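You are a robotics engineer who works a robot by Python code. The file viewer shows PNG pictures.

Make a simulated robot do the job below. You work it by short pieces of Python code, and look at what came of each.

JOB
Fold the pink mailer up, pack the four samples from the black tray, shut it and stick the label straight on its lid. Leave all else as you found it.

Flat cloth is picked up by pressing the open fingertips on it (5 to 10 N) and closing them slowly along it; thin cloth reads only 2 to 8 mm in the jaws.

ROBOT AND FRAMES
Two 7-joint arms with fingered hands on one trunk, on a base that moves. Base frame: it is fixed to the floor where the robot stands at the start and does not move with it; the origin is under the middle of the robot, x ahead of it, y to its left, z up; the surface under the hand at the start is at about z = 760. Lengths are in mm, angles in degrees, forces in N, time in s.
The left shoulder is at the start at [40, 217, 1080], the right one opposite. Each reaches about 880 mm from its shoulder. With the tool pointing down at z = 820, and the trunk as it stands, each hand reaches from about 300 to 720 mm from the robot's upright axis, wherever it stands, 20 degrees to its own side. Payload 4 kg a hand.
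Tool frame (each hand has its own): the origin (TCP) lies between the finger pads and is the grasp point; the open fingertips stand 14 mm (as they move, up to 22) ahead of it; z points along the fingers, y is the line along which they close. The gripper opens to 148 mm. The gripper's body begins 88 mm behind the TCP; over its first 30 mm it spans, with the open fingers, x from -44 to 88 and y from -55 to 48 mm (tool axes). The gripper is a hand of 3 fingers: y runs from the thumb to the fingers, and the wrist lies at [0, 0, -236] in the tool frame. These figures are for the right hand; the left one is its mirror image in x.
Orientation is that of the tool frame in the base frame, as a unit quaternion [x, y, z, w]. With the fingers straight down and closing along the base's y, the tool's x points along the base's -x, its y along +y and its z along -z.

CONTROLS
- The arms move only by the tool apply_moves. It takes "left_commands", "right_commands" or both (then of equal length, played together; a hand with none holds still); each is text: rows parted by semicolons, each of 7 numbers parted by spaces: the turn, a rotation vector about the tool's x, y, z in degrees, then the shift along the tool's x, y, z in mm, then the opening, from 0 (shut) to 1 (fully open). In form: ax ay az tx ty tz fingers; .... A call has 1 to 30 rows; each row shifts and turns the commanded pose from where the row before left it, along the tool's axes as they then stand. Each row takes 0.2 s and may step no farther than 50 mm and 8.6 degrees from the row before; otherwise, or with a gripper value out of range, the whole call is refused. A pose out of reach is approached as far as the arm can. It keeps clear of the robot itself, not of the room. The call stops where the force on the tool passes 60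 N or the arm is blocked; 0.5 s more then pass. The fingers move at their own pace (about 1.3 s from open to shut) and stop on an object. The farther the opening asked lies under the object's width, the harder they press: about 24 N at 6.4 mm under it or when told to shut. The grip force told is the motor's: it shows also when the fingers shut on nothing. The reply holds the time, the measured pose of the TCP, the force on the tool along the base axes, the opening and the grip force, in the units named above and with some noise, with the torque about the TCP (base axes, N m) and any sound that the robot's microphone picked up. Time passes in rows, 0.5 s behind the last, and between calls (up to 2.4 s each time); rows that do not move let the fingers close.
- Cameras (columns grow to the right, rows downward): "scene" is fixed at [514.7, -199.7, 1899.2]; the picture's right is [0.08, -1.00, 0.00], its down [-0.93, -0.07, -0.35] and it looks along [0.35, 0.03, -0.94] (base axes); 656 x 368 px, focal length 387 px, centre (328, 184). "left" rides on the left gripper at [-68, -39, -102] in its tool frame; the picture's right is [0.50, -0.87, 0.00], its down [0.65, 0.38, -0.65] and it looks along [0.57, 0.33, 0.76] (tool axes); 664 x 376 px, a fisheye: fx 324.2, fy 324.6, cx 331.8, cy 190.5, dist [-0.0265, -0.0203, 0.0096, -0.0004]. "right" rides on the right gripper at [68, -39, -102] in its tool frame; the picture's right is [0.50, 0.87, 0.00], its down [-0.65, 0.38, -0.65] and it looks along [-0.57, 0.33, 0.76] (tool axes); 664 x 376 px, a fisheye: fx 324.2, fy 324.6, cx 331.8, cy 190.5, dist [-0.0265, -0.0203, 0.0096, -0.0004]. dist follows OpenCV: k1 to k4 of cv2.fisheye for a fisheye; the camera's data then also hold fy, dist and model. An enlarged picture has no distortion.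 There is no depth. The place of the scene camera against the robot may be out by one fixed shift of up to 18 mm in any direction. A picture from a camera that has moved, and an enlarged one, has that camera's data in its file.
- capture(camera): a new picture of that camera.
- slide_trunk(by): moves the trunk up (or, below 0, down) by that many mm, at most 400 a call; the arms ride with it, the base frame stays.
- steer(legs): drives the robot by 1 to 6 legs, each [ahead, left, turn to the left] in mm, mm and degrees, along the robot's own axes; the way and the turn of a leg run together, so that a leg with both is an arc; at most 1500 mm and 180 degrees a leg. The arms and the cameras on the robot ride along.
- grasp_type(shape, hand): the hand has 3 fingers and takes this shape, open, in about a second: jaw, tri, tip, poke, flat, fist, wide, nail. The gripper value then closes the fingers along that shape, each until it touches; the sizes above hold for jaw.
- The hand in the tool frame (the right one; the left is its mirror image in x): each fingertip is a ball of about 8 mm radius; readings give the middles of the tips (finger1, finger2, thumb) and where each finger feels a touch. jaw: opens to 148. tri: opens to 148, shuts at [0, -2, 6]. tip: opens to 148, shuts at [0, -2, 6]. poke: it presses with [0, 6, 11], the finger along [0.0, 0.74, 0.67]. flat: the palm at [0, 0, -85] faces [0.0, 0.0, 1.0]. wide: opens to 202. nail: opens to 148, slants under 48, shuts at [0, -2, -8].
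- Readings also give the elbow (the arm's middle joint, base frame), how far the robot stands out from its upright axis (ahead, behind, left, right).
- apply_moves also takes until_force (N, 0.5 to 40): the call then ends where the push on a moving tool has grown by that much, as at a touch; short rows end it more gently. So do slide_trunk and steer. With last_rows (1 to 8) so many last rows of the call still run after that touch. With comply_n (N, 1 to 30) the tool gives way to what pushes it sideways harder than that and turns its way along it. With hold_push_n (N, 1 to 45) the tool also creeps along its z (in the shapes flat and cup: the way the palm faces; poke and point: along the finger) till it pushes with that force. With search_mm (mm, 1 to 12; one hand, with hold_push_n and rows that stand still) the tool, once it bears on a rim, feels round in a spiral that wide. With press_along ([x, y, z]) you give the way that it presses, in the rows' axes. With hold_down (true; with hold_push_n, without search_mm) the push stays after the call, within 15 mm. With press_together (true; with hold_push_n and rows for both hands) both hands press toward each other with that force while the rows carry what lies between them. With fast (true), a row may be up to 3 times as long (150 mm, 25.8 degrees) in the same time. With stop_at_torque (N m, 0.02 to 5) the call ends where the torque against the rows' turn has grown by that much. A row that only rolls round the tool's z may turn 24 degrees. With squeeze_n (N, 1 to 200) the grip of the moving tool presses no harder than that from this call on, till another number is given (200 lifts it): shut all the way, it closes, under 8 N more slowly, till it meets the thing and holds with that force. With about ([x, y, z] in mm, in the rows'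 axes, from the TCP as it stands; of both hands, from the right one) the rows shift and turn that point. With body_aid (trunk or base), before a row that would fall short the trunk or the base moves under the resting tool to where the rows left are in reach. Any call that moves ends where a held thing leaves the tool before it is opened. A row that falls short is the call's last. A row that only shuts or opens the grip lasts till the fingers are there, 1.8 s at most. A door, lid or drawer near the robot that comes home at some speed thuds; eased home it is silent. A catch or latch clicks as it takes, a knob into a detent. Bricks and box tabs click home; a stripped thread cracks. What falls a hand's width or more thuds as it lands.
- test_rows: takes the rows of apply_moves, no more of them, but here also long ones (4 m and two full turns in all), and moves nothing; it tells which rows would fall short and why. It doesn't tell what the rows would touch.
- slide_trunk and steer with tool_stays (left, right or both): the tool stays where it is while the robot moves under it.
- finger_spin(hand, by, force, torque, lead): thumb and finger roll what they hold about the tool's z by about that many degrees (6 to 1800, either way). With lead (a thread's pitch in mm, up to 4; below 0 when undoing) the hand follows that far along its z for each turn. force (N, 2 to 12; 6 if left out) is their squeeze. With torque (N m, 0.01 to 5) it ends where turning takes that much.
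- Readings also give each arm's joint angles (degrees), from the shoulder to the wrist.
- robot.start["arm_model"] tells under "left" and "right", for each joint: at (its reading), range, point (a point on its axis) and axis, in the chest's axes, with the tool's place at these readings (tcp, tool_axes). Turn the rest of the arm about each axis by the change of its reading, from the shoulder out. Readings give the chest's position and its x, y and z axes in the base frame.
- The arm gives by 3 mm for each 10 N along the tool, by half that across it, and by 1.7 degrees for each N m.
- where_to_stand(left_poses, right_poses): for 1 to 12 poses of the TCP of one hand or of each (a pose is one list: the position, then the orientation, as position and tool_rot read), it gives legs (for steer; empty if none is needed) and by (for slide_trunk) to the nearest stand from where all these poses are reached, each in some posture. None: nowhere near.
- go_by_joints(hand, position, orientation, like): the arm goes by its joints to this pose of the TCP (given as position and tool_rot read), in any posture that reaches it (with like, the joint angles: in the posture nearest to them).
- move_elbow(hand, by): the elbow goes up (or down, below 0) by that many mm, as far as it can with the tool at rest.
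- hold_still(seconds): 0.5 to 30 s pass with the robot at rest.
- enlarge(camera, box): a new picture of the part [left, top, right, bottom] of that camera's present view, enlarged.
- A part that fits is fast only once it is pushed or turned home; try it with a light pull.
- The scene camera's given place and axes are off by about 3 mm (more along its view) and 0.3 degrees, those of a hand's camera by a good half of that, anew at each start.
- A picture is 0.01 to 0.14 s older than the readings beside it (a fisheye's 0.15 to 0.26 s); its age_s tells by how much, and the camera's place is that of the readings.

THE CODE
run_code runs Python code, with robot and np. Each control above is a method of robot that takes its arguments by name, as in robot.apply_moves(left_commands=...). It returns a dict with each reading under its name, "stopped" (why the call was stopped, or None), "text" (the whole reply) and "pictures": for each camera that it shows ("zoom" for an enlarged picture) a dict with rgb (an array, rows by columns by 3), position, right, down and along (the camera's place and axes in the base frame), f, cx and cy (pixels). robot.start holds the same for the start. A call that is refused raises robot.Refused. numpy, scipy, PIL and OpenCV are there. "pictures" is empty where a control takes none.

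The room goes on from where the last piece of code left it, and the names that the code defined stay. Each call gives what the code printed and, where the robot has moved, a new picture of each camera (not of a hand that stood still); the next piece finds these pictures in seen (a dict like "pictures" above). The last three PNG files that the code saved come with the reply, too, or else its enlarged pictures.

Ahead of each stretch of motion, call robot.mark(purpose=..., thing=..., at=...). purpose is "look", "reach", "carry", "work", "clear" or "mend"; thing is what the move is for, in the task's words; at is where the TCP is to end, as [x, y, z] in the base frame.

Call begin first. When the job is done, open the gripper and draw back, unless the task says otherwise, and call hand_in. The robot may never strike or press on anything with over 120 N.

Request:
begin()

```text
The code runs in /workdir/runs/start0.
clock: 0.0
left_position: [512.7, 68.7, 888.1]
left_tool_rot: [0.001, 1.0, 0.002, 0.0]
left_ft_force: [0.2, 1.0, 0.6]
left_torque: [0.0, -0.03, 0.02]
left_width: 147.9
left_grip_force: 0.0
left_shape: jaw
left_fingertips: [[-71.0, 40.6, 5.7], [70.7, 40.8, 5.9], [-0.3, -82.5, 6.1]]
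left_joint angles: [100.4, 21.3, -97.4, 92.7, -113.2, 103.9, -52.2]
left_elbow: [387.5, 324.0, 1138.8]
right_position: [405.4, -328.7, 973.7]
right_tool_rot: [0.0, 1.0, 0.001, -0.001]
right_ft_force: [0.2, 0.4, 0.3]
right_torque: [-0.03, -0.02, 0.01]
right_width: 148.1
right_grip_force: 0.1
right_shape: jaw
right_fingertips: [[71.5, 41.0, 5.6], [-70.9, 41.0, 6.2], [-0.4, -82.1, 6.1]]
right_joint angles: [100.4, 62.8, -77.3, 115.8, -127.6, 137.1, 93.9]
right_elbow: [227.6, -527.8, 1119.8]
trunk travel left (down, up): [-250.0, 256.0]
robot x, y, heading: [3.8, -0.1, 0.0]
stands out: [607.0, 276.0, 386.0, 601.0]
chest position: [4.3, -0.7, 1079.8]
chest axes: [[1.0, 0.0, -0.0044], [0.0, 1.0, 0.0012], [0.0044, -0.0012, 1.0]]
at 0 s; pictures: scene, right, left
```

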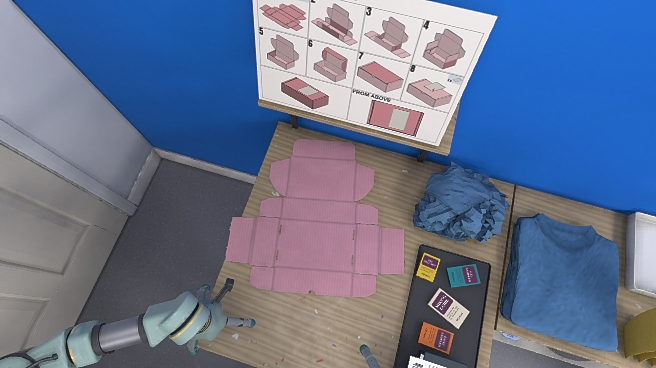

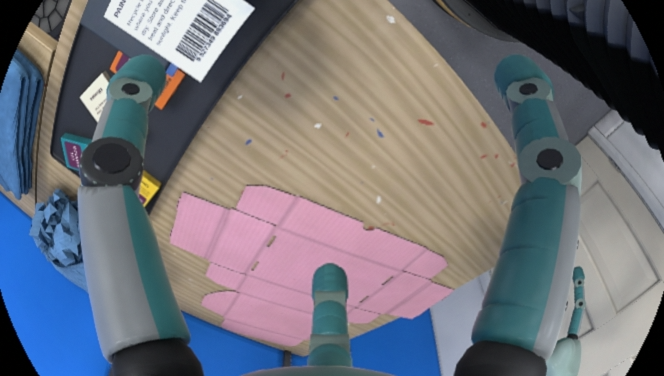

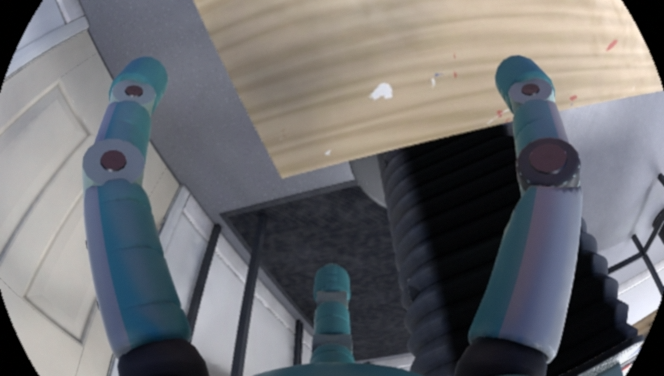

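```python
from PIL import Image
import os
def save(p,name): Image.fromarray(np.asarray(p['rgb']).astype('uint8')).save(name)
def zoom(cam,box,name=None):
    r=robot.enlarge(camera=cam,box=box); p=r['pictures']['zoom']
    if name: save(p,name)
    return p
z1=zoom('scene',[245,0,375,75],'a.png'); z2=zoom('scene',[350,0,500,90],'b.png'); z3=zoom('scene',[250,55,480,155],'c.png')
print(z1['rgb'].shape, {k:v for k,v in z1.items() if k!='rgb'})
print(robot.start.keys()); print(robot.start['arm_model'])
```

```text
(368, 656, 3) {'position': array([ 514.7, -199.7, 1899.2]), 'right': array([ 0.0777, -0.997 ,  0.    ]), 'down': array([-0.933 , -0.0727, -0.3525]), 'along': array([ 0.3515,  0.0274, -0.9358]), 'f': 1900.0, 'cx': 416.3, 'cy': 902.8, 'age_s': 0.036}
dict_keys(['stopped', 'text', 'clock', 'left_position', 'left_tool_rot', 'left_ft_force', 'left_torque', 'left_width', 'left_grip_force', 'left_shape', 'left_fingertips', 'left_joint angles', 'left_elbow', 'right_position', 'right_tool_rot', 'right_ft_force', 'right_torque', 'right_width', 'right_grip_force', 'right_shape', 'right_fingertips', 'right_joint angles', 'right_elbow', 'trunk travel left (down, up)', 'robot x, y, heading', 'stands out', 'chest position', 'chest axes', 'pictures', 'arm_model'])
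{'left': {'at': [100.43, 21.34, -97.39, 92.66, -113.21, 103.87, -52.19], 'range': [[-66.0, 170.0], [-23.0, 147.0], [-147.0, 147.0], [2.0, 144.0], [-164.0, 164.0], [-164.0, 164.0], [-172.0, 172.0]], 'point': [[35.2, 147.7, 0.8], [35.2, 217.9, 0.7], [135.5, 257.8, 19.6], [380.9, 323.1, 61.9], [438.7, 249.2, 61.1], [502.1, 71.7, 48.6], [502.6, 71.6, -6.4]], 'axis': [[0.0, -1.0, 0.0012], [-0.1855, 0.0012, 0.9826], [-0.9153, -0.3641, -0.1723], [0.1379, 0.1186, -0.9833], [-0.3356, 0.9397, 0.0663], [0.5267, 0.6849, 0.5035], [-0.0082, 0.0015, 1.0]], 'slides': [False, False, False, False, False, False, False], 'tcp': [504.0, 71.4, -187.1], 'tool_axes': [[-1.0, -0.0001, -0.0082], [0.0, 1.0, -0.0015], [0.0082, -0.0015, -1.0]]}, 'right': {'at': [100.45, 62.79, -77.27, 115.76, -127.59, 137.08, 93.86], 'range': [[-66.0, 170.0], [-23.0, 147.0], [-147.0, 147.0], [2.0, 144.0], [-164.0, 164.0], [-164.0, 164.0], [-172.0, 172.0]], 'point': [[35.2, -145.1, 1.2], [35.2, -215.2, 1.2], [84.4, -312.7, 10.7], [223.7, -526.6, 44.0], [294.1, -474.7, 78.1], [395.2, -325.8, 135.2], [395.6, -325.8, 80.2]], 'axis': [[0.0, -1.0, 0.0012], [0.1857, -0.0012, -0.9826], [0.4493, -0.8892, 0.086], [-0.3737, -0.0996, 0.9222], [0.5355, 0.7886, 0.3022], [-0.0544, 0.8634, -0.5016], [0.0078, -0.0011, -1.0]], 'slides': [False, False, False, False, False, False, False], 'tcp': [397.1, -326.0, -100.5], 'tool_axes': [[-1.0, -0.0001, -0.0078], [0.0, 1.0, -0.0011], [0.0078, -0.0011, -1.0]]}}
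at 0 s; pictures: a.png, b.png, c.png
```

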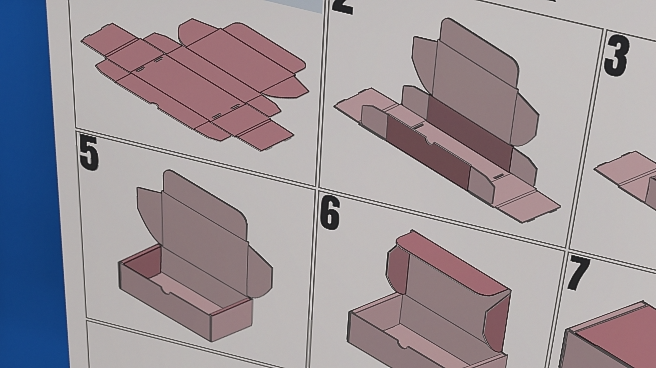

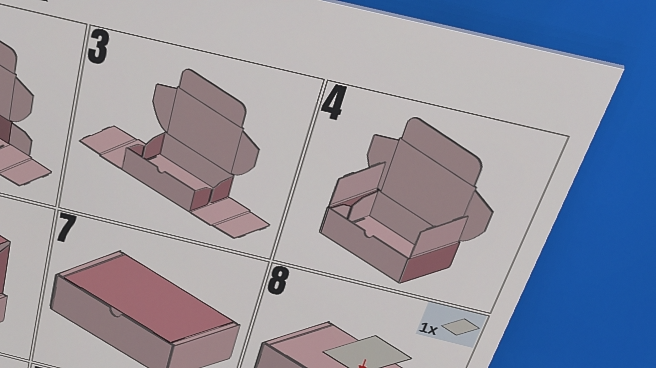

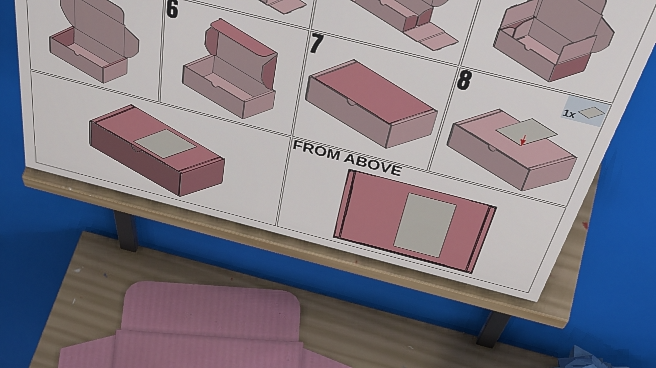

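```python
z1=zoom('scene',[200,130,440,310],'a.png'); z2=zoom('scene',[370,230,520,368],'b.png'); z3=zoom('right',[40,0,340,170],'c.png')
```

```text
at 0 s; pictures: a.png, b.png, c.png
```

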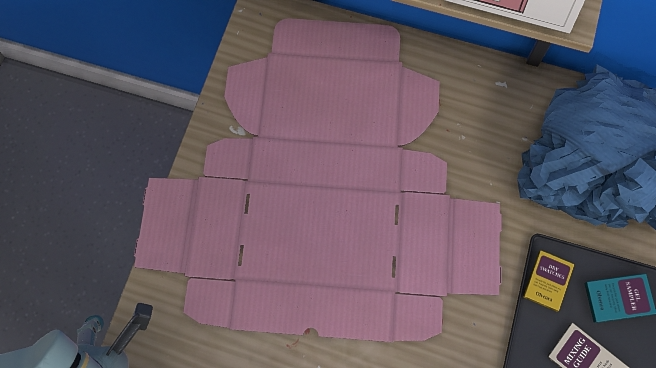

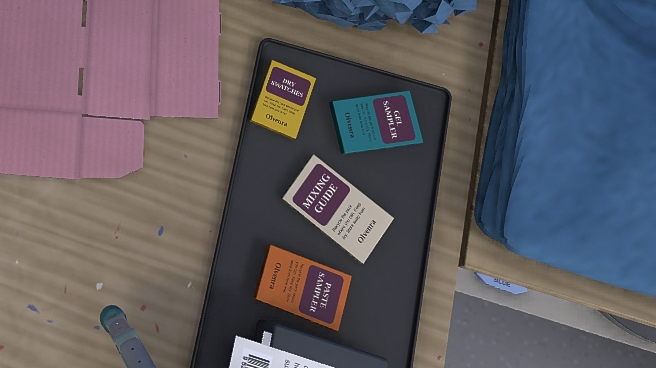

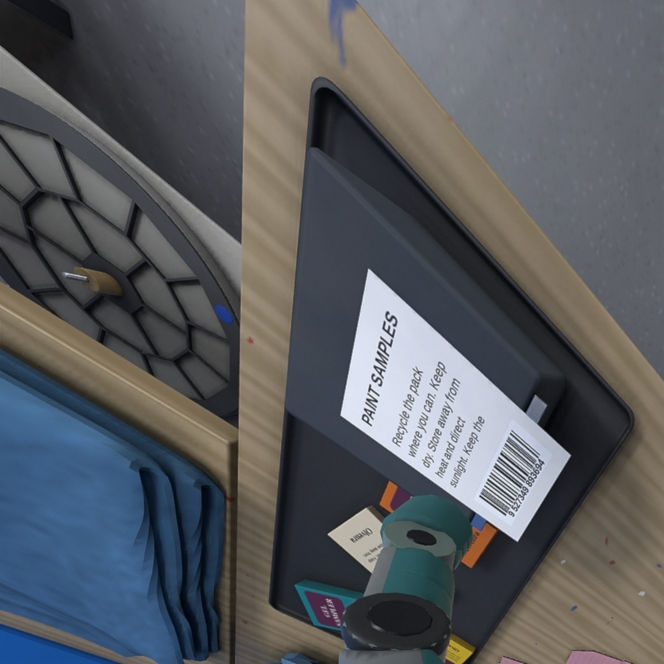

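```python
z1=zoom('scene',[300,0,400,56],'a.png'); z2=zoom('scene',[400,10,500,75],'b.png'); z3=zoom('scene',[345,70,475,145],'c.png')
```

```text
at 0 s; pictures: a.png, b.png, c.png
```

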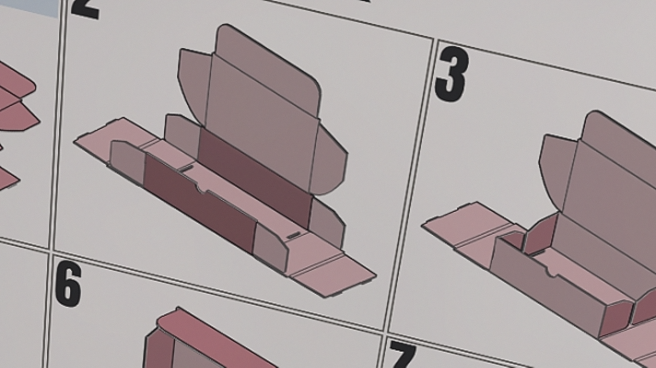

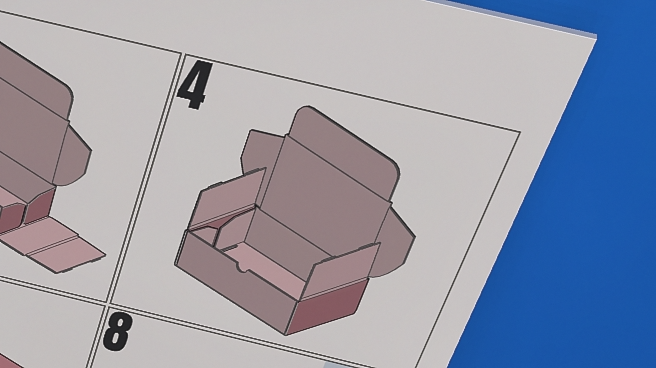

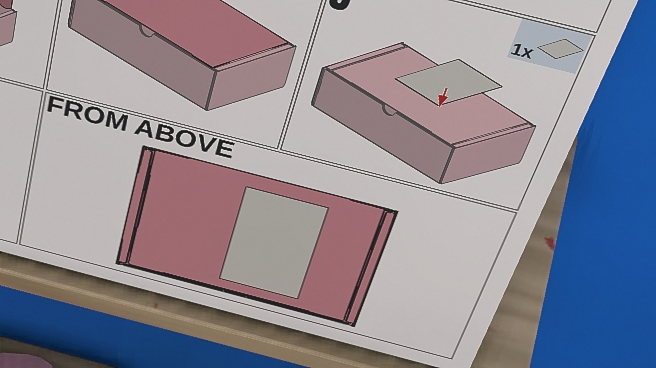

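```python
import cv2
from scipy.spatial.transform import Rotation as Rot
np.set_printoptions(precision=1,suppress=True,linewidth=160)
def proj(p,P):
    P=np.asarray(P,float); d=P-np.asarray(p['position'])
    x=d@np.asarray(p['right']); y=d@np.asarray(p['down']); z=d@np.asarray(p['along'])
    if p.get('dist') is not None and p.get('model'):
        r=np.hypot(x,y); th=np.arctan2(r,z); k=p['dist']
        td=th*(1+k[0]*th**2+k[1]*th**4+k[2]*th**6+k[3]*th**8)
        s=td/np.maximum(r,1e-9)
        return np.stack([p['cx']+p['f']*x*s,p['cy']+p.get('fy',p['f'])*y*s],-1)
    z=np.maximum(z,1e-3)
    return np.stack([p['cx']+p['f']*x/z,p['cy']+p['f']*y/z],-1)
def ray(p,u,v):
    if p.get('dist') is not None and p.get('model'):
        a=(u-p['cx'])/p['f']; b=(v-p['cy'])/p.get('fy',p['f']); td=np.hypot(a,b); k=p['dist']; th=td
        for _ in range(30): th=td/(1+k[0]*th**2+k[1]*th**4+k[2]*th**6+k[3]*th**8)
        d=np.array([a/max(td,1e-9)*np.sin(th),b/max(td,1e-9)*np.sin(th),np.cos(th)])
    else: d=np.array([(u-p['cx'])/p['f'],(v-p['cy'])/p['f'],1.])
    d=d[0]*np.asarray(p['right'])+d[1]*np.asarray(p['down'])+d[2]*np.asarray(p['along'])
    return np.asarray(p['position'],float),d/np.linalg.norm(d)
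def onz(p,u,v,z):
    o,d=ray(p,u,v); return o+d*(z-o[2])/d[2]
def tri(obs):
    A=np.zeros((3,3));b=np.zeros(3)
    for p,u,v in obs:
        o,d=ray(p,u,v);M=np.eye(3)-np.outer(d,d);A+=M;b+=M@o
    X=np.linalg.solve(A,b)
    return X,[float(np.linalg.norm(np.cross(X-ray(*o)[0],ray(*o)[1]))) for o in obs]
def ortho(ps,x0,x1,y0,y1,z,s=2,name=None,grid=50):
    # picture: up=+x, left=+y
    H=int((x1-x0)*s);W=int((y1-y0)*s)
    X=x1-(np.arange(H)+.0)/s;Y=y1-(np.arange(W)+.0)/s
    P=np.stack([X[:,None]+0*Y[None],0*X[:,None]+Y[None],np.full((H,W),float(z))],-1)
    out=np.zeros((H,W,3),np.uint8)
    for p in (ps if isinstance(ps,list) else [ps]):
        uv=proj(p,P).astype('float32');im=np.asarray(p['rgb']).astype('uint8')
        w=cv2.remap(im,uv[...,0],uv[...,1],cv2.INTER_CUBIC)
        m=(uv[...,0]>1)&(uv[...,0]<im.shape[1]-2)&(uv[...,1]>1)&(uv[...,1]<im.shape[0]-2)
        out[m]=w[m]
    raw=out.copy()
    if grid:
        for x in np.arange(np.ceil(x0/grid)*grid,x1,grid):
            r=int((x1-x)*s);cv2.line(out,(0,r),(10,r),(255,255,0),1);cv2.putText(out,str(int(x)),(12,r+4),0,.4,(255,255,0),1)
            for y in np.arange(np.ceil(y0/grid)*grid,y1,grid):
                c=int((y1-y)*s);cv2.drawMarker(out,(c,r),(0,255,255),cv2.MARKER_CROSS,5,1)
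        for y in np.arange(np.ceil(y0/grid)*grid,y1,grid):
            c=int((y1-y)*s);cv2.line(out,(c,0),(c,10),(255,255,0),1);cv2.putText(out,str(int(y)),(c-14,22),0,.4,(255,255,0),1)
    if name: Image.fromarray(out).save(name)
    return raw
def tiles(l,t,r,b,w=110,h=62):
    ps=[]
    for v in range(t,b,h-6):
        for u in range(l,r,w-6):
            u=min(u,656-w);v2=min(v,368-h)
            ps.append(zoom('scene',[u,v2,u+w,v2+h]))
    return ps
S0=robot.start['pictures']
T0=tiles(190,110,530,368)
print(len(T0),T0[0]['f'])
o=ortho([S0['scene']]+T0,380,1160,-620,200,760,s=1.3,name='a.png')
o2=ortho(T0,560,1110,-380,200,760,s=2,name='b.png')
o3=ortho(S0['right'],250,900,-620,200,760,s=1.3,name='c.png')
print({k:v for k,v in S0['right'].items() if k!='rgb'})
```

```text
20 2298.4
{'position': array([ 339.3, -367.6, 1076.4]), 'right': array([-0.5,  0.9,  0. ]), 'down': array([0.7, 0.4, 0.7]), 'along': array([ 0.6,  0.3, -0.8]), 'f': 324.2, 'cx': 331.8, 'cy': 190.5, 'fy': 324.6, 'dist': array([-0., -0.,  0., -0.]), 'model': 'fisheye', 'age_s': 0.229}
at 0 s; pictures: a.png, b.png, c.png
```

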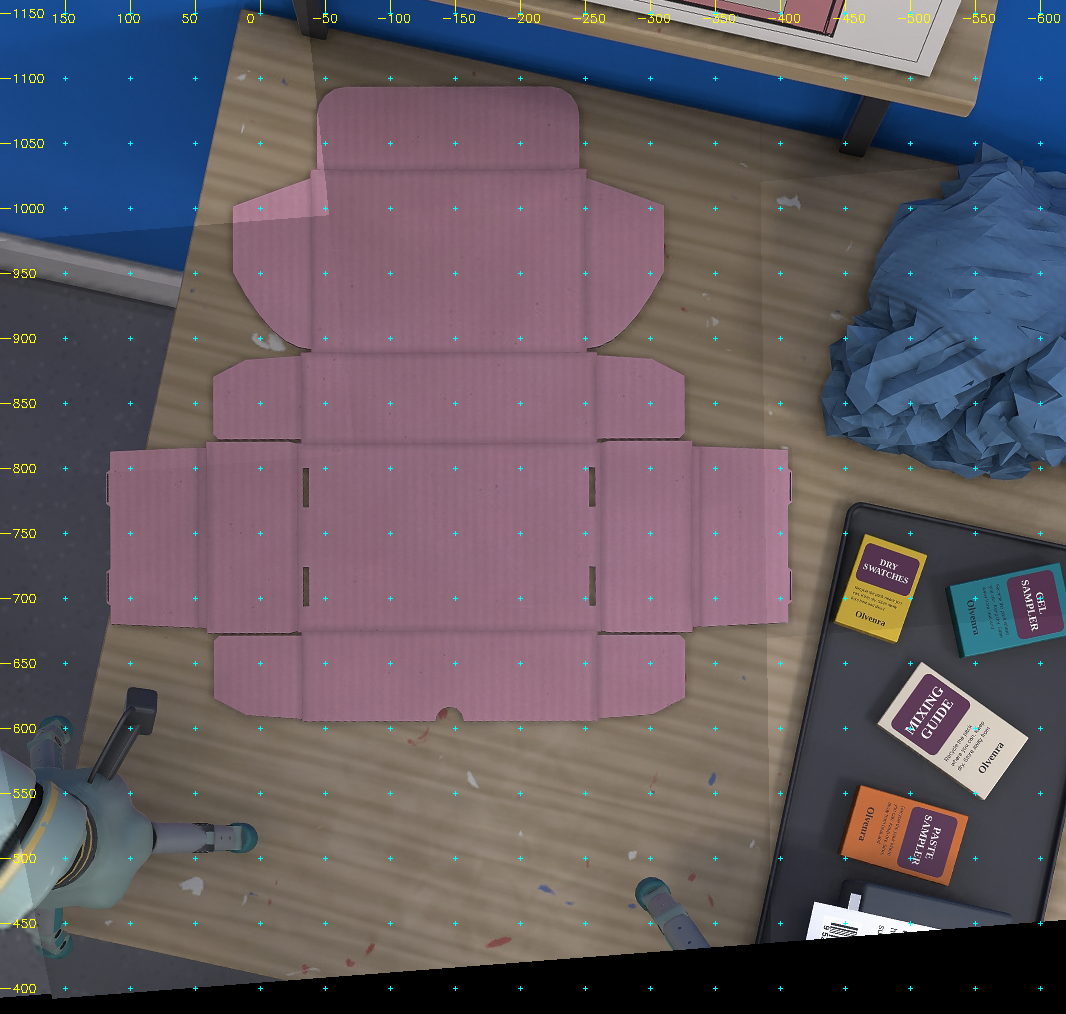

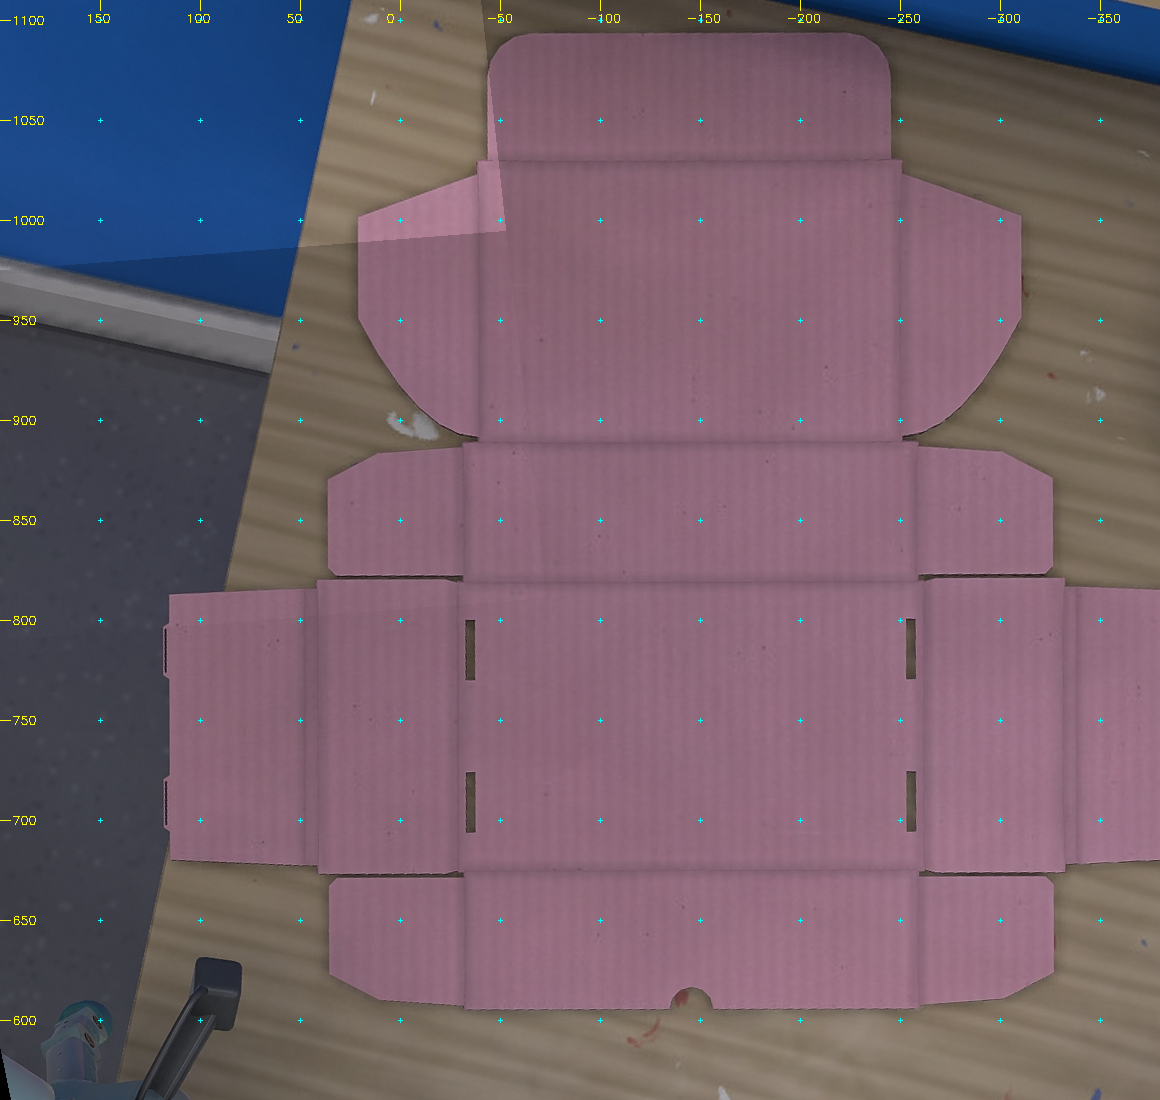

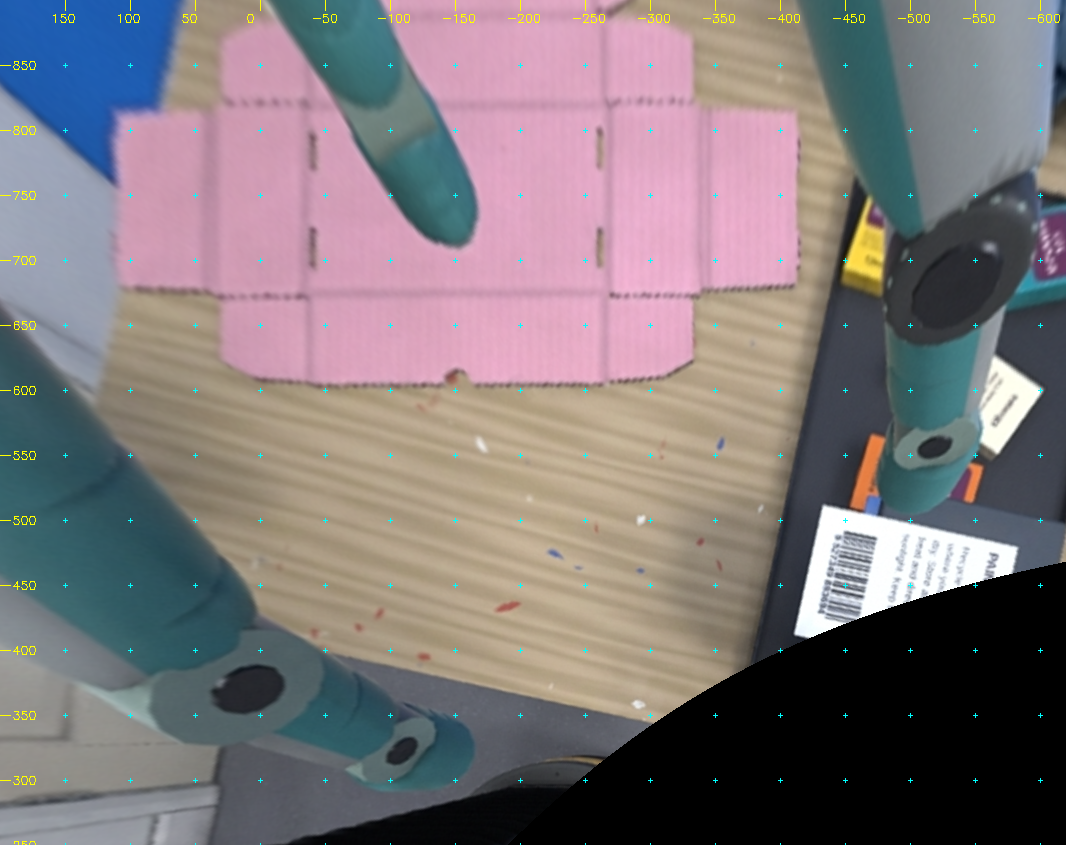

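```python
z1=zoom('right',[160,170,290,290],'a.png'); z2=zoom('right',[340,200,470,330],'b.png'); z3=zoom('scene',[120,265,270,360],'c.png')
```

```text
at 0 s; pictures: a.png, b.png, c.png
```

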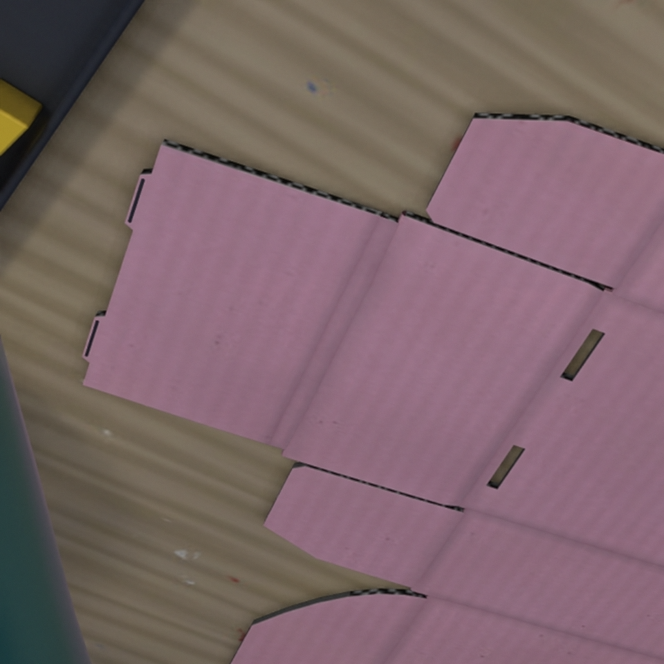

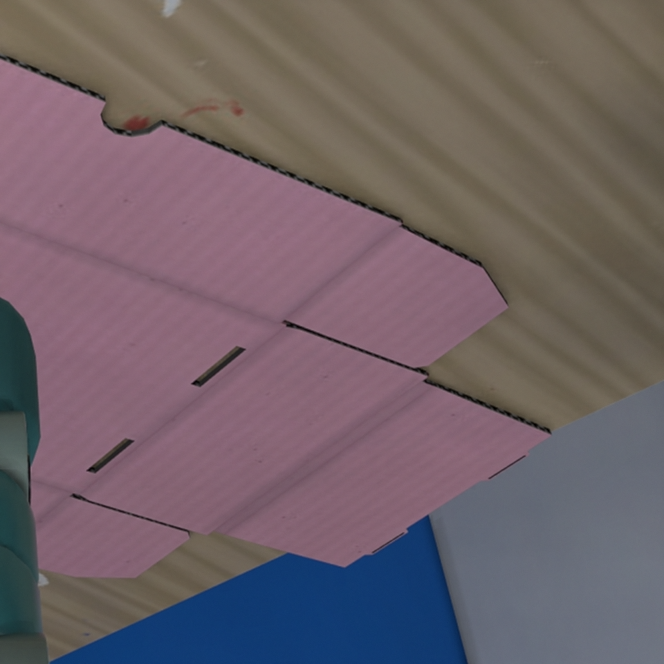

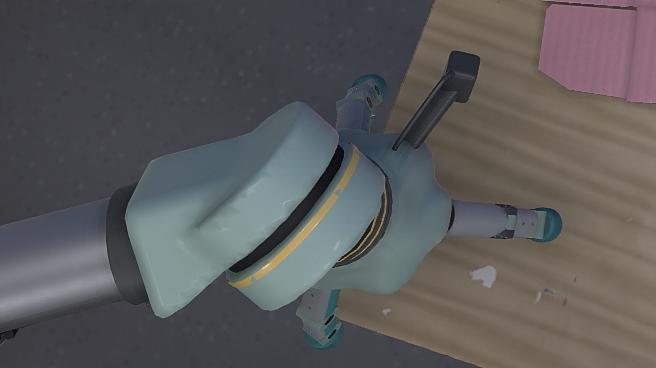

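```python
z1=zoom('left',[200,100,530,376],'a.png'); z2=zoom('right',[380,0,664,200],'b.png'); z3=zoom('scene',[215,205,325,280],'c.png')
```

```text
at 0 s; pictures: a.png, b.png, c.png
```

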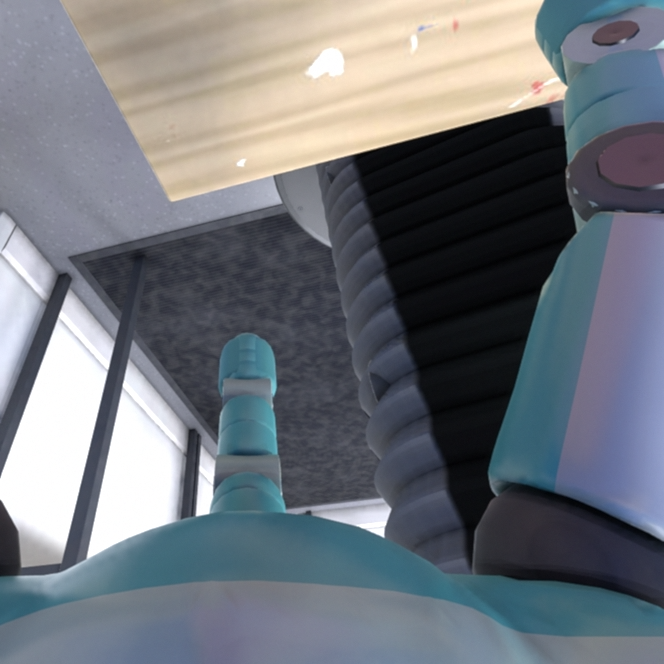

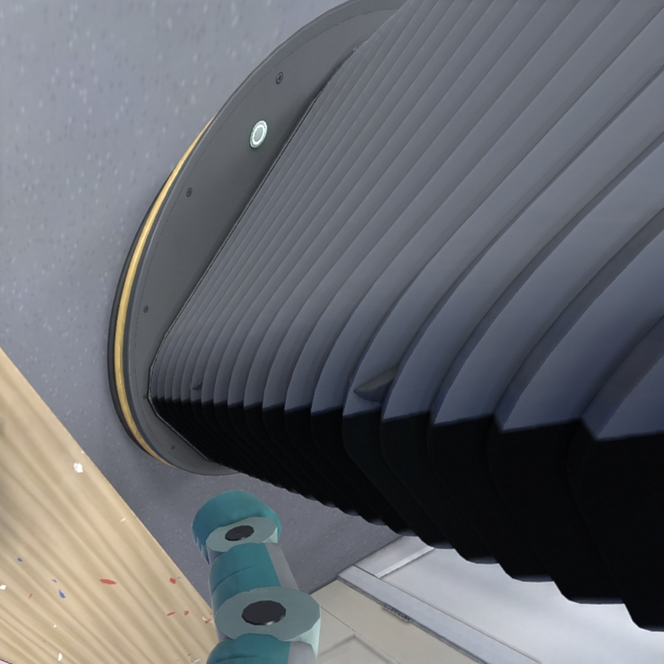

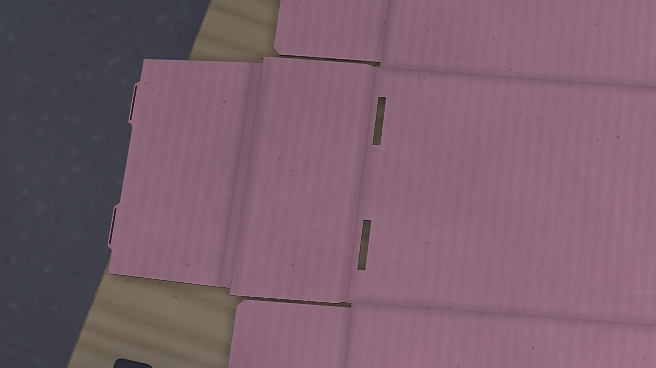

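```python
def htiles(cam,l,t,r,b,w=130):
    ps=[]
    for v in range(t,b,w-30):
        for u in range(l,r,w-30):
            u2=min(u,664-w);v2=min(v,376-w)
            ps.append(zoom(cam,[u2,v2,u2+w,v2+w]))
    return ps
def ortho(ps,x0,x1,y0,y1,z,s=2,name=None,grid=50):
    H=int((x1-x0)*s);W=int((y1-y0)*s)
    X=x1-(np.arange(H)+.0)/s;Y=y1-(np.arange(W)+.0)/s
    P=np.stack([X[:,None]+0*Y[None],0*X[:,None]+Y[None],np.full((H,W),float(z))],-1)
    out=np.zeros((H,W,3),np.uint8)
    for p in (ps if isinstance(ps,list) else [ps]):
        uv=proj(p,P).astype('float32');im=np.asarray(p['rgb']).astype('uint8')
        w=cv2.remap(im,np.clip(uv[...,0],-9,9999),np.clip(uv[...,1],-9,9999),cv2.INTER_CUBIC)
        m=(uv[...,0]>1)&(uv[...,0]<im.shape[1]-2)&(uv[...,1]>1)&(uv[...,1]<im.shape[0]-2)
        out[m]=w[m]
    raw=out.copy()
    if grid:
        for x in np.arange(np.ceil(x0/grid)*grid,x1,grid):
            r=int((x1-x)*s);cv2.line(out,(0,r),(10,r),(255,255,0),1);cv2.putText(out,str(int(x)),(12,r+4),0,.4,(255,255,0),1)
            for y in np.arange(np.ceil(y0/grid)*grid,y1,grid):
                c=int((y1-y)*s);cv2.drawMarker(out,(c,r),(0,255,255),cv2.MARKER_CROSS,5,1)
        for y in np.arange(np.ceil(y0/grid)*grid,y1,grid):
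            c=int((y1-y)*s);cv2.line(out,(c,0),(c,10),(255,255,0),1);cv2.putText(out,str(int(y)),(c-14,22),0,.4,(255,255,0),1)
    if name: Image.fromarray(out).save(name)
    return raw
R0=htiles('right',40,0,540,340); L0=htiles('left',180,0,640,160)
ortho([S0['right']]+R0,200,900,-650,200,760,s=1.5,name='a.png')
ortho([S0['left']]+L0,300,600,-250,250,760,s=2,name='b.png')
ortho(T0,380,680,-400,250,760,s=2,name='c.png');
```

```text
at 0 s; pictures: a.png, b.png, c.png
```

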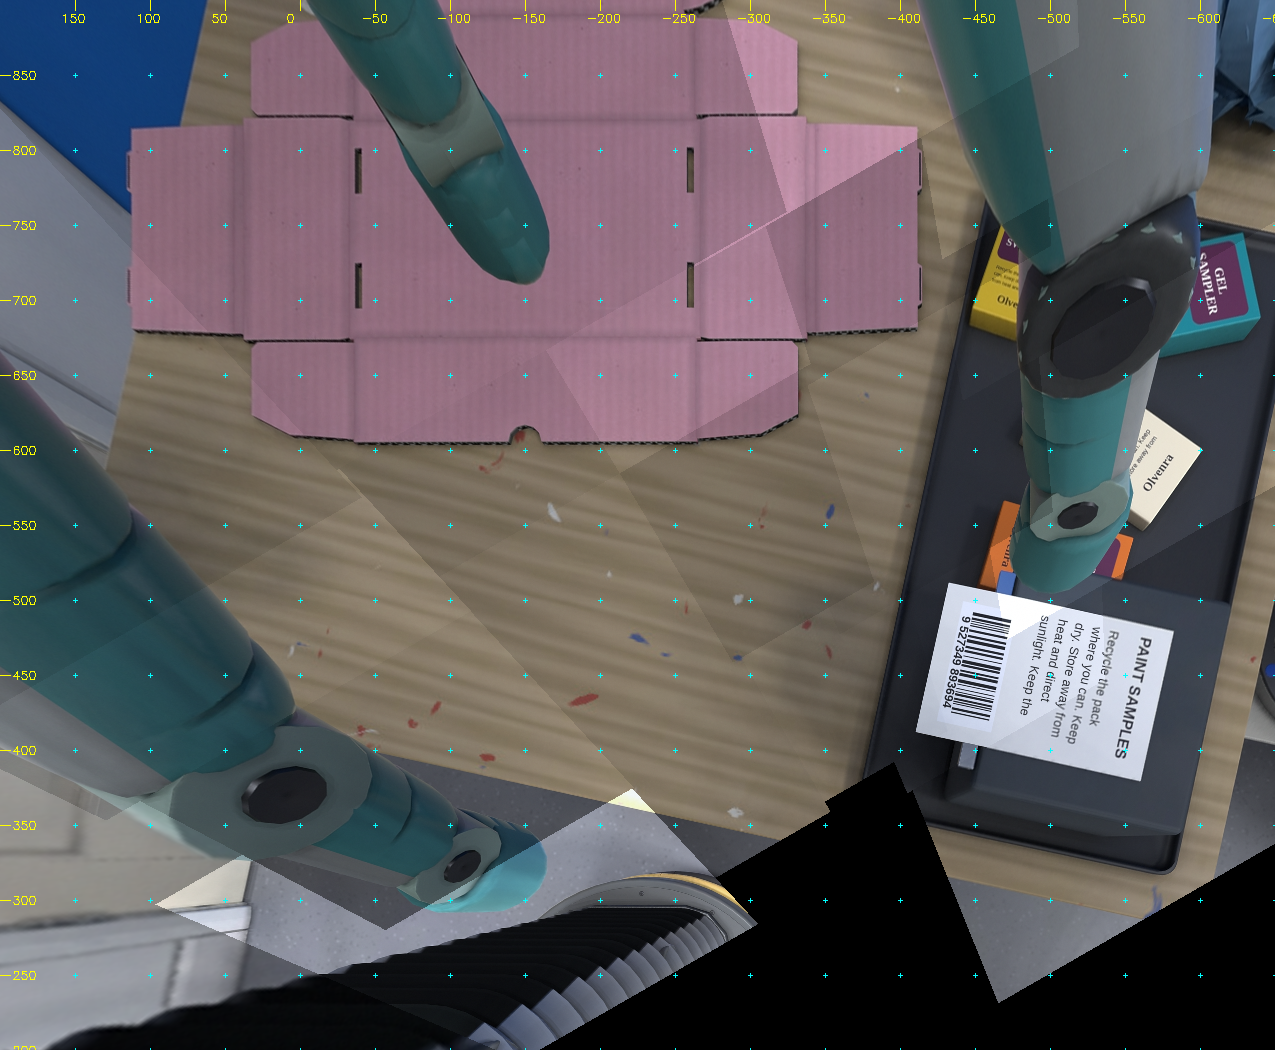

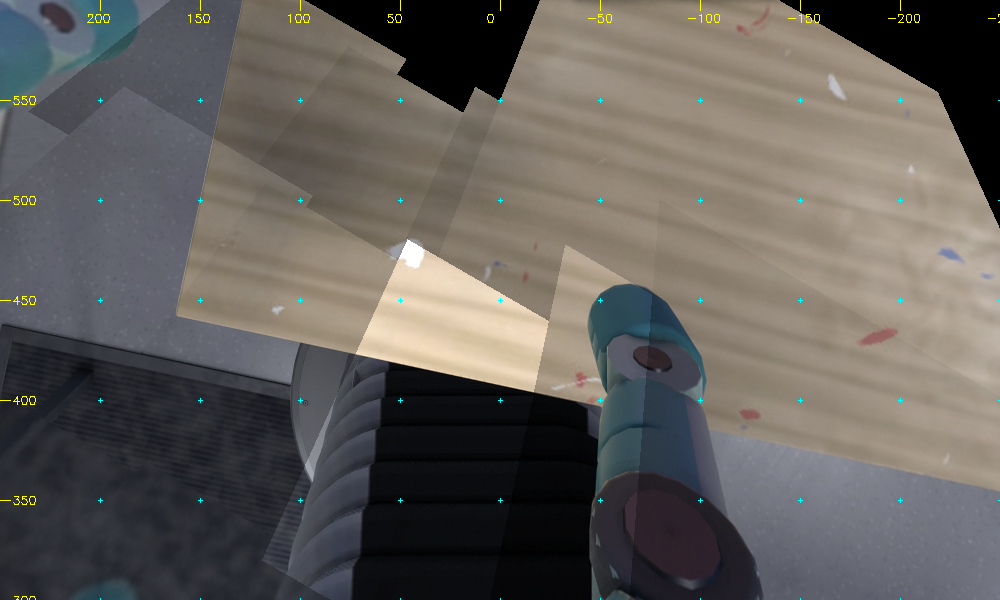

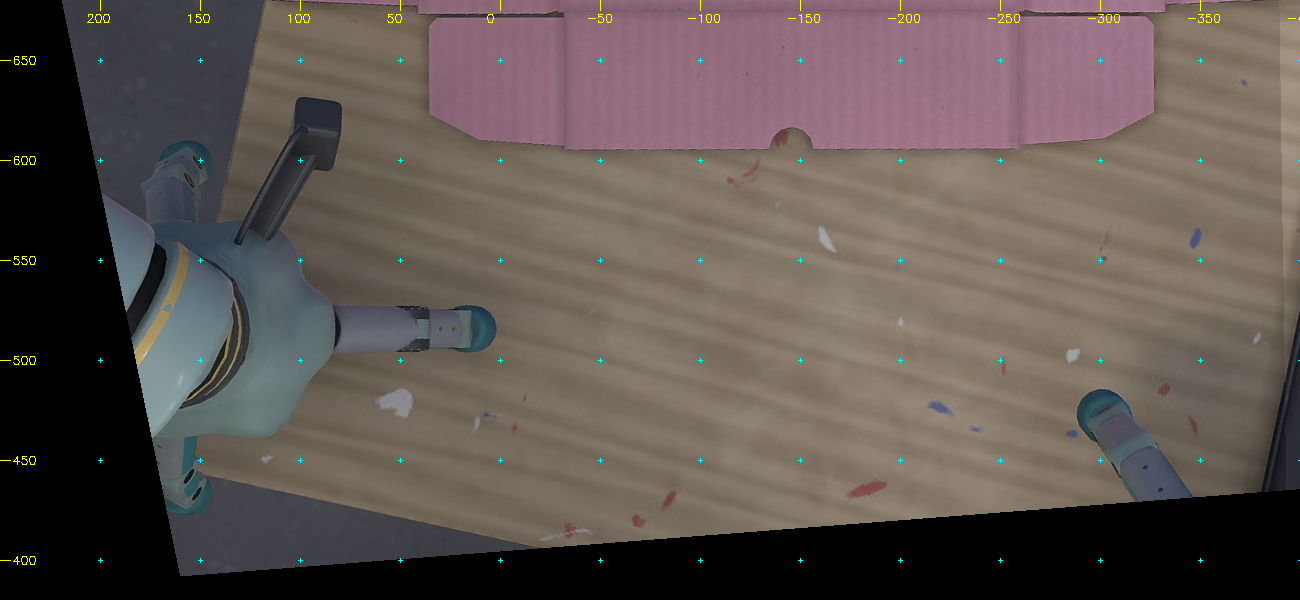

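```python
z1=zoom('right',[470,35,610,205],'a.png'); z2=zoom('right',[280,250,380,376],'b.png'); z3=zoom('scene',[205,300,265,340],'c.png')
print(robot.start['text'])
import inspect
print([m for m in dir(robot) if not m.startswith('_')])
```

```text
clock: 0.0
left_position: [512.7, 68.7, 888.1]
left_tool_rot: [0.001, 1.0, 0.002, 0.0]
left_ft_force: [0.2, 1.0, 0.6]
left_torque: [0.0, -0.03, 0.02]
left_width: 147.9
left_grip_force: 0.0
left_shape: jaw
left_fingertips: [[-71.0, 40.6, 5.7], [70.7, 40.8, 5.9], [-0.3, -82.5, 6.1]]
left_joint angles: [100.4, 21.3, -97.4, 92.7, -113.2, 103.9, -52.2]
left_elbow: [387.5, 324.0, 1138.8]
right_position: [405.4, -328.7, 973.7]
right_tool_rot: [0.0, 1.0, 0.001, -0.001]
right_ft_force: [0.2, 0.4, 0.3]
right_torque: [-0.03, -0.02, 0.01]
right_width: 148.1
right_grip_force: 0.1
right_shape: jaw
right_fingertips: [[71.5, 41.0, 5.6], [-70.9, 41.0, 6.2], [-0.4, -82.1, 6.1]]
right_joint angles: [100.4, 62.8, -77.3, 115.8, -127.6, 137.1, 93.9]
right_elbow: [227.6, -527.8, 1119.8]
trunk travel left (down, up): [-250.0, 256.0]
robot x, y, heading: [3.8, -0.1, 0.0]
stands out: [607.0, 276.0, 386.0, 601.0]
chest position: [4.3, -0.7, 1079.8]
chest axes: [[1.0, 0.0, -0.0044], [0.0, 1.0, 0.0012], [0.0044, -0.0012, 1.0]]
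['Refused', 'start']
at 0 s; pictures: a.png, b.png, c.png
```

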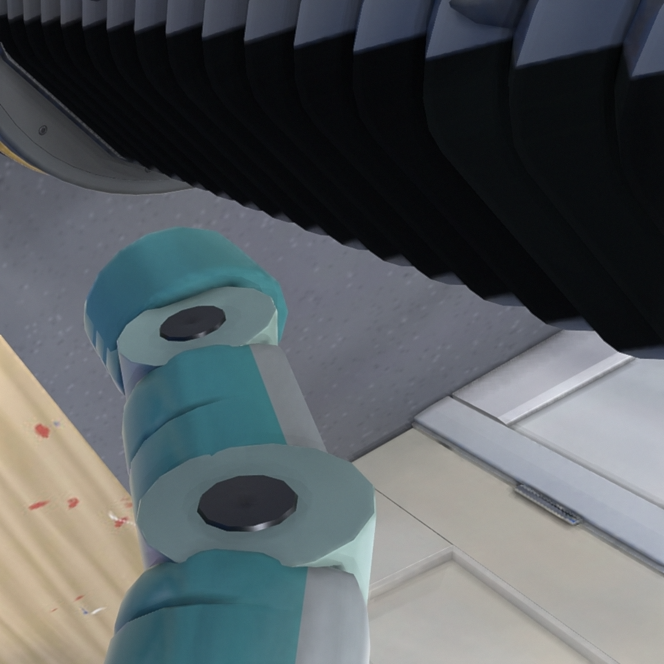

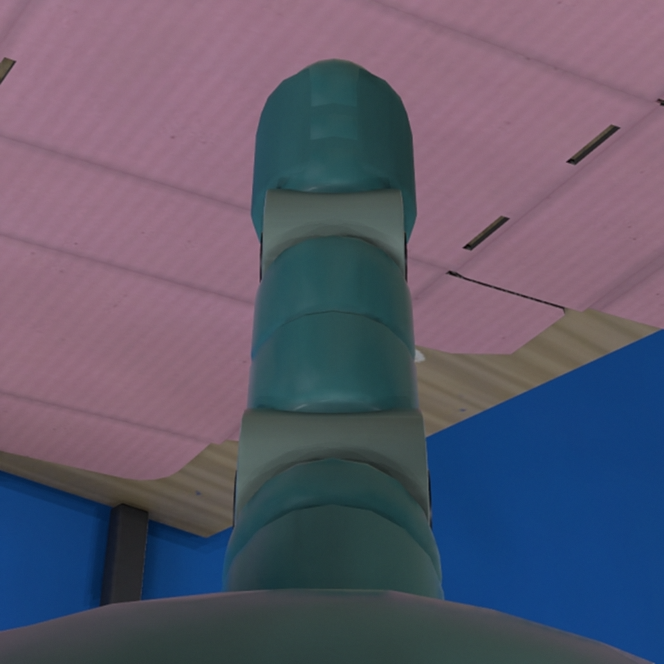

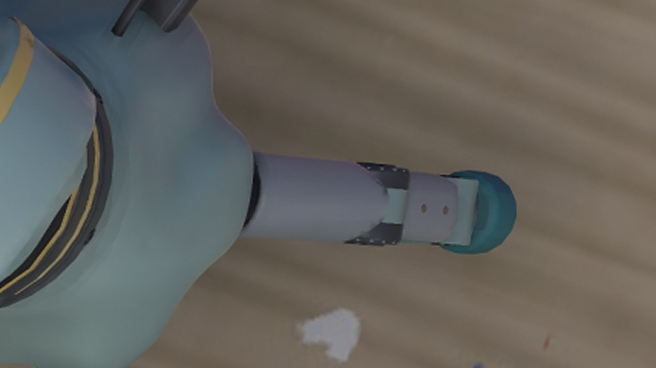

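```python
SH=np.array([-3.,-5.3,0])
def fix(p):
    q=dict(p); q['position']=np.asarray(p['position'],float)+SH; return q
zr=zoom('right',[380,0,664,200]); zl=zoom('left',[200,100,530,376])
print(zr['position'],zl['position'])
# front-right corner of the column (black/grey line) and front-left silhouette in right cam
for uv in [(150,400),(300,408),(450,428),(600,440),(230,476),(400,535),(560,598),(640,628),(350,50),(250,215)]:
    o,d=ray(zr,*uv); print('R',uv,'az',round(np.degrees(np.arctan2(d[1],d[0])),1),'slope',round(d[2]/np.hypot(d[0],d[1]),2), onz(zr,*uv,760), onz(zr,*uv,250))
for uv in [(355,160),(400,270),(460,420),(470,560),(322,170),(350,340),(368,440),(390,540),(545,110)]:
    o,d=ray(zl,*uv); print('L',uv,'az',round(np.degrees(np.arctan2(d[1],d[0])),1),'slope',round(d[2]/np.hypot(d[0],d[1]),2), onz(zl,*uv,760))
T0f=[fix(p) for p in T0]
ortho(T0f,400,800,-680,-380,780,s=3,name='a.png')
ortho([S0['right']]+R0,280,800,-680,-380,780,s=2.5,name='b.png');
```

```text
[ 339.3 -367.6 1076.4] [579.5  30.4 990. ]
R (150, 400) az 115.9 slope -2.89 [ 291.4 -269.   760. ] [ 214.3 -110.   250. ]
R (300, 408) az 116.8 slope -1.35 [ 233.7 -158.3  760. ] [ 63.4 179.  250. ]
R (450, 428) az 115.9 slope -0.85 [177.4 -33.8 760. ] [-83.4 504.1 250. ]
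R (600, 440) az 116.0 slope -0.62 [115.7  90.5 760. ] [-244.8  829.   250. ]
R (230, 476) az 102.6 slope -1.51 [ 293.8 -163.7  760. ] [220.4 165.  250. ]
R (400, 535) az 103.7 slope -0.75 [239.8  40.1 760. ] [ 79.4 697.2 250. ]
R (560, 598) az 103.6 slope -0.46 [177.4 301.9 760. ] [ -83.5 1381.   250. ]
R (640, 628) az 103.7 slope -0.37 [137.7 462.5 760. ] [-187.3 1800.5  250. ]
R (350, 50) az 157.2 slope -1.47 [ 140.6 -284.1  760. ] [-179.8 -149.6  250. ]
R (250, 215) az 149.0 slope -1.9 [ 196.7 -281.8  760. ] [ -33.2 -143.4  250. ]
L (355, 160) az 171.4 slope -1.38 [415.   55.3 760. ]
L (400, 270) az 173.1 slope -0.87 [315.9  62.4 760. ]
L (460, 420) az 174.2 slope -0.46 [ 85.6  80.2 760. ]
L (470, 560) az 171.1 slope -0.24 [-367.7  179.3  760. ]
L (322, 170) az 164.8 slope -1.37 [418.   74.1 760. ]
L (350, 340) az 164.0 slope -0.69 [258.3 122.3 760. ]
L (368, 440) az 163.9 slope -0.45 [ 90.6 171.2 760. ]
L (390, 540) az 164.2 slope -0.28 [-215.5  254.8  760. ]
L (545, 110) az -158.7 slope -1.16 [394.7 -41.7 760. ]
at 0 s; pictures: a.png, b.png
```

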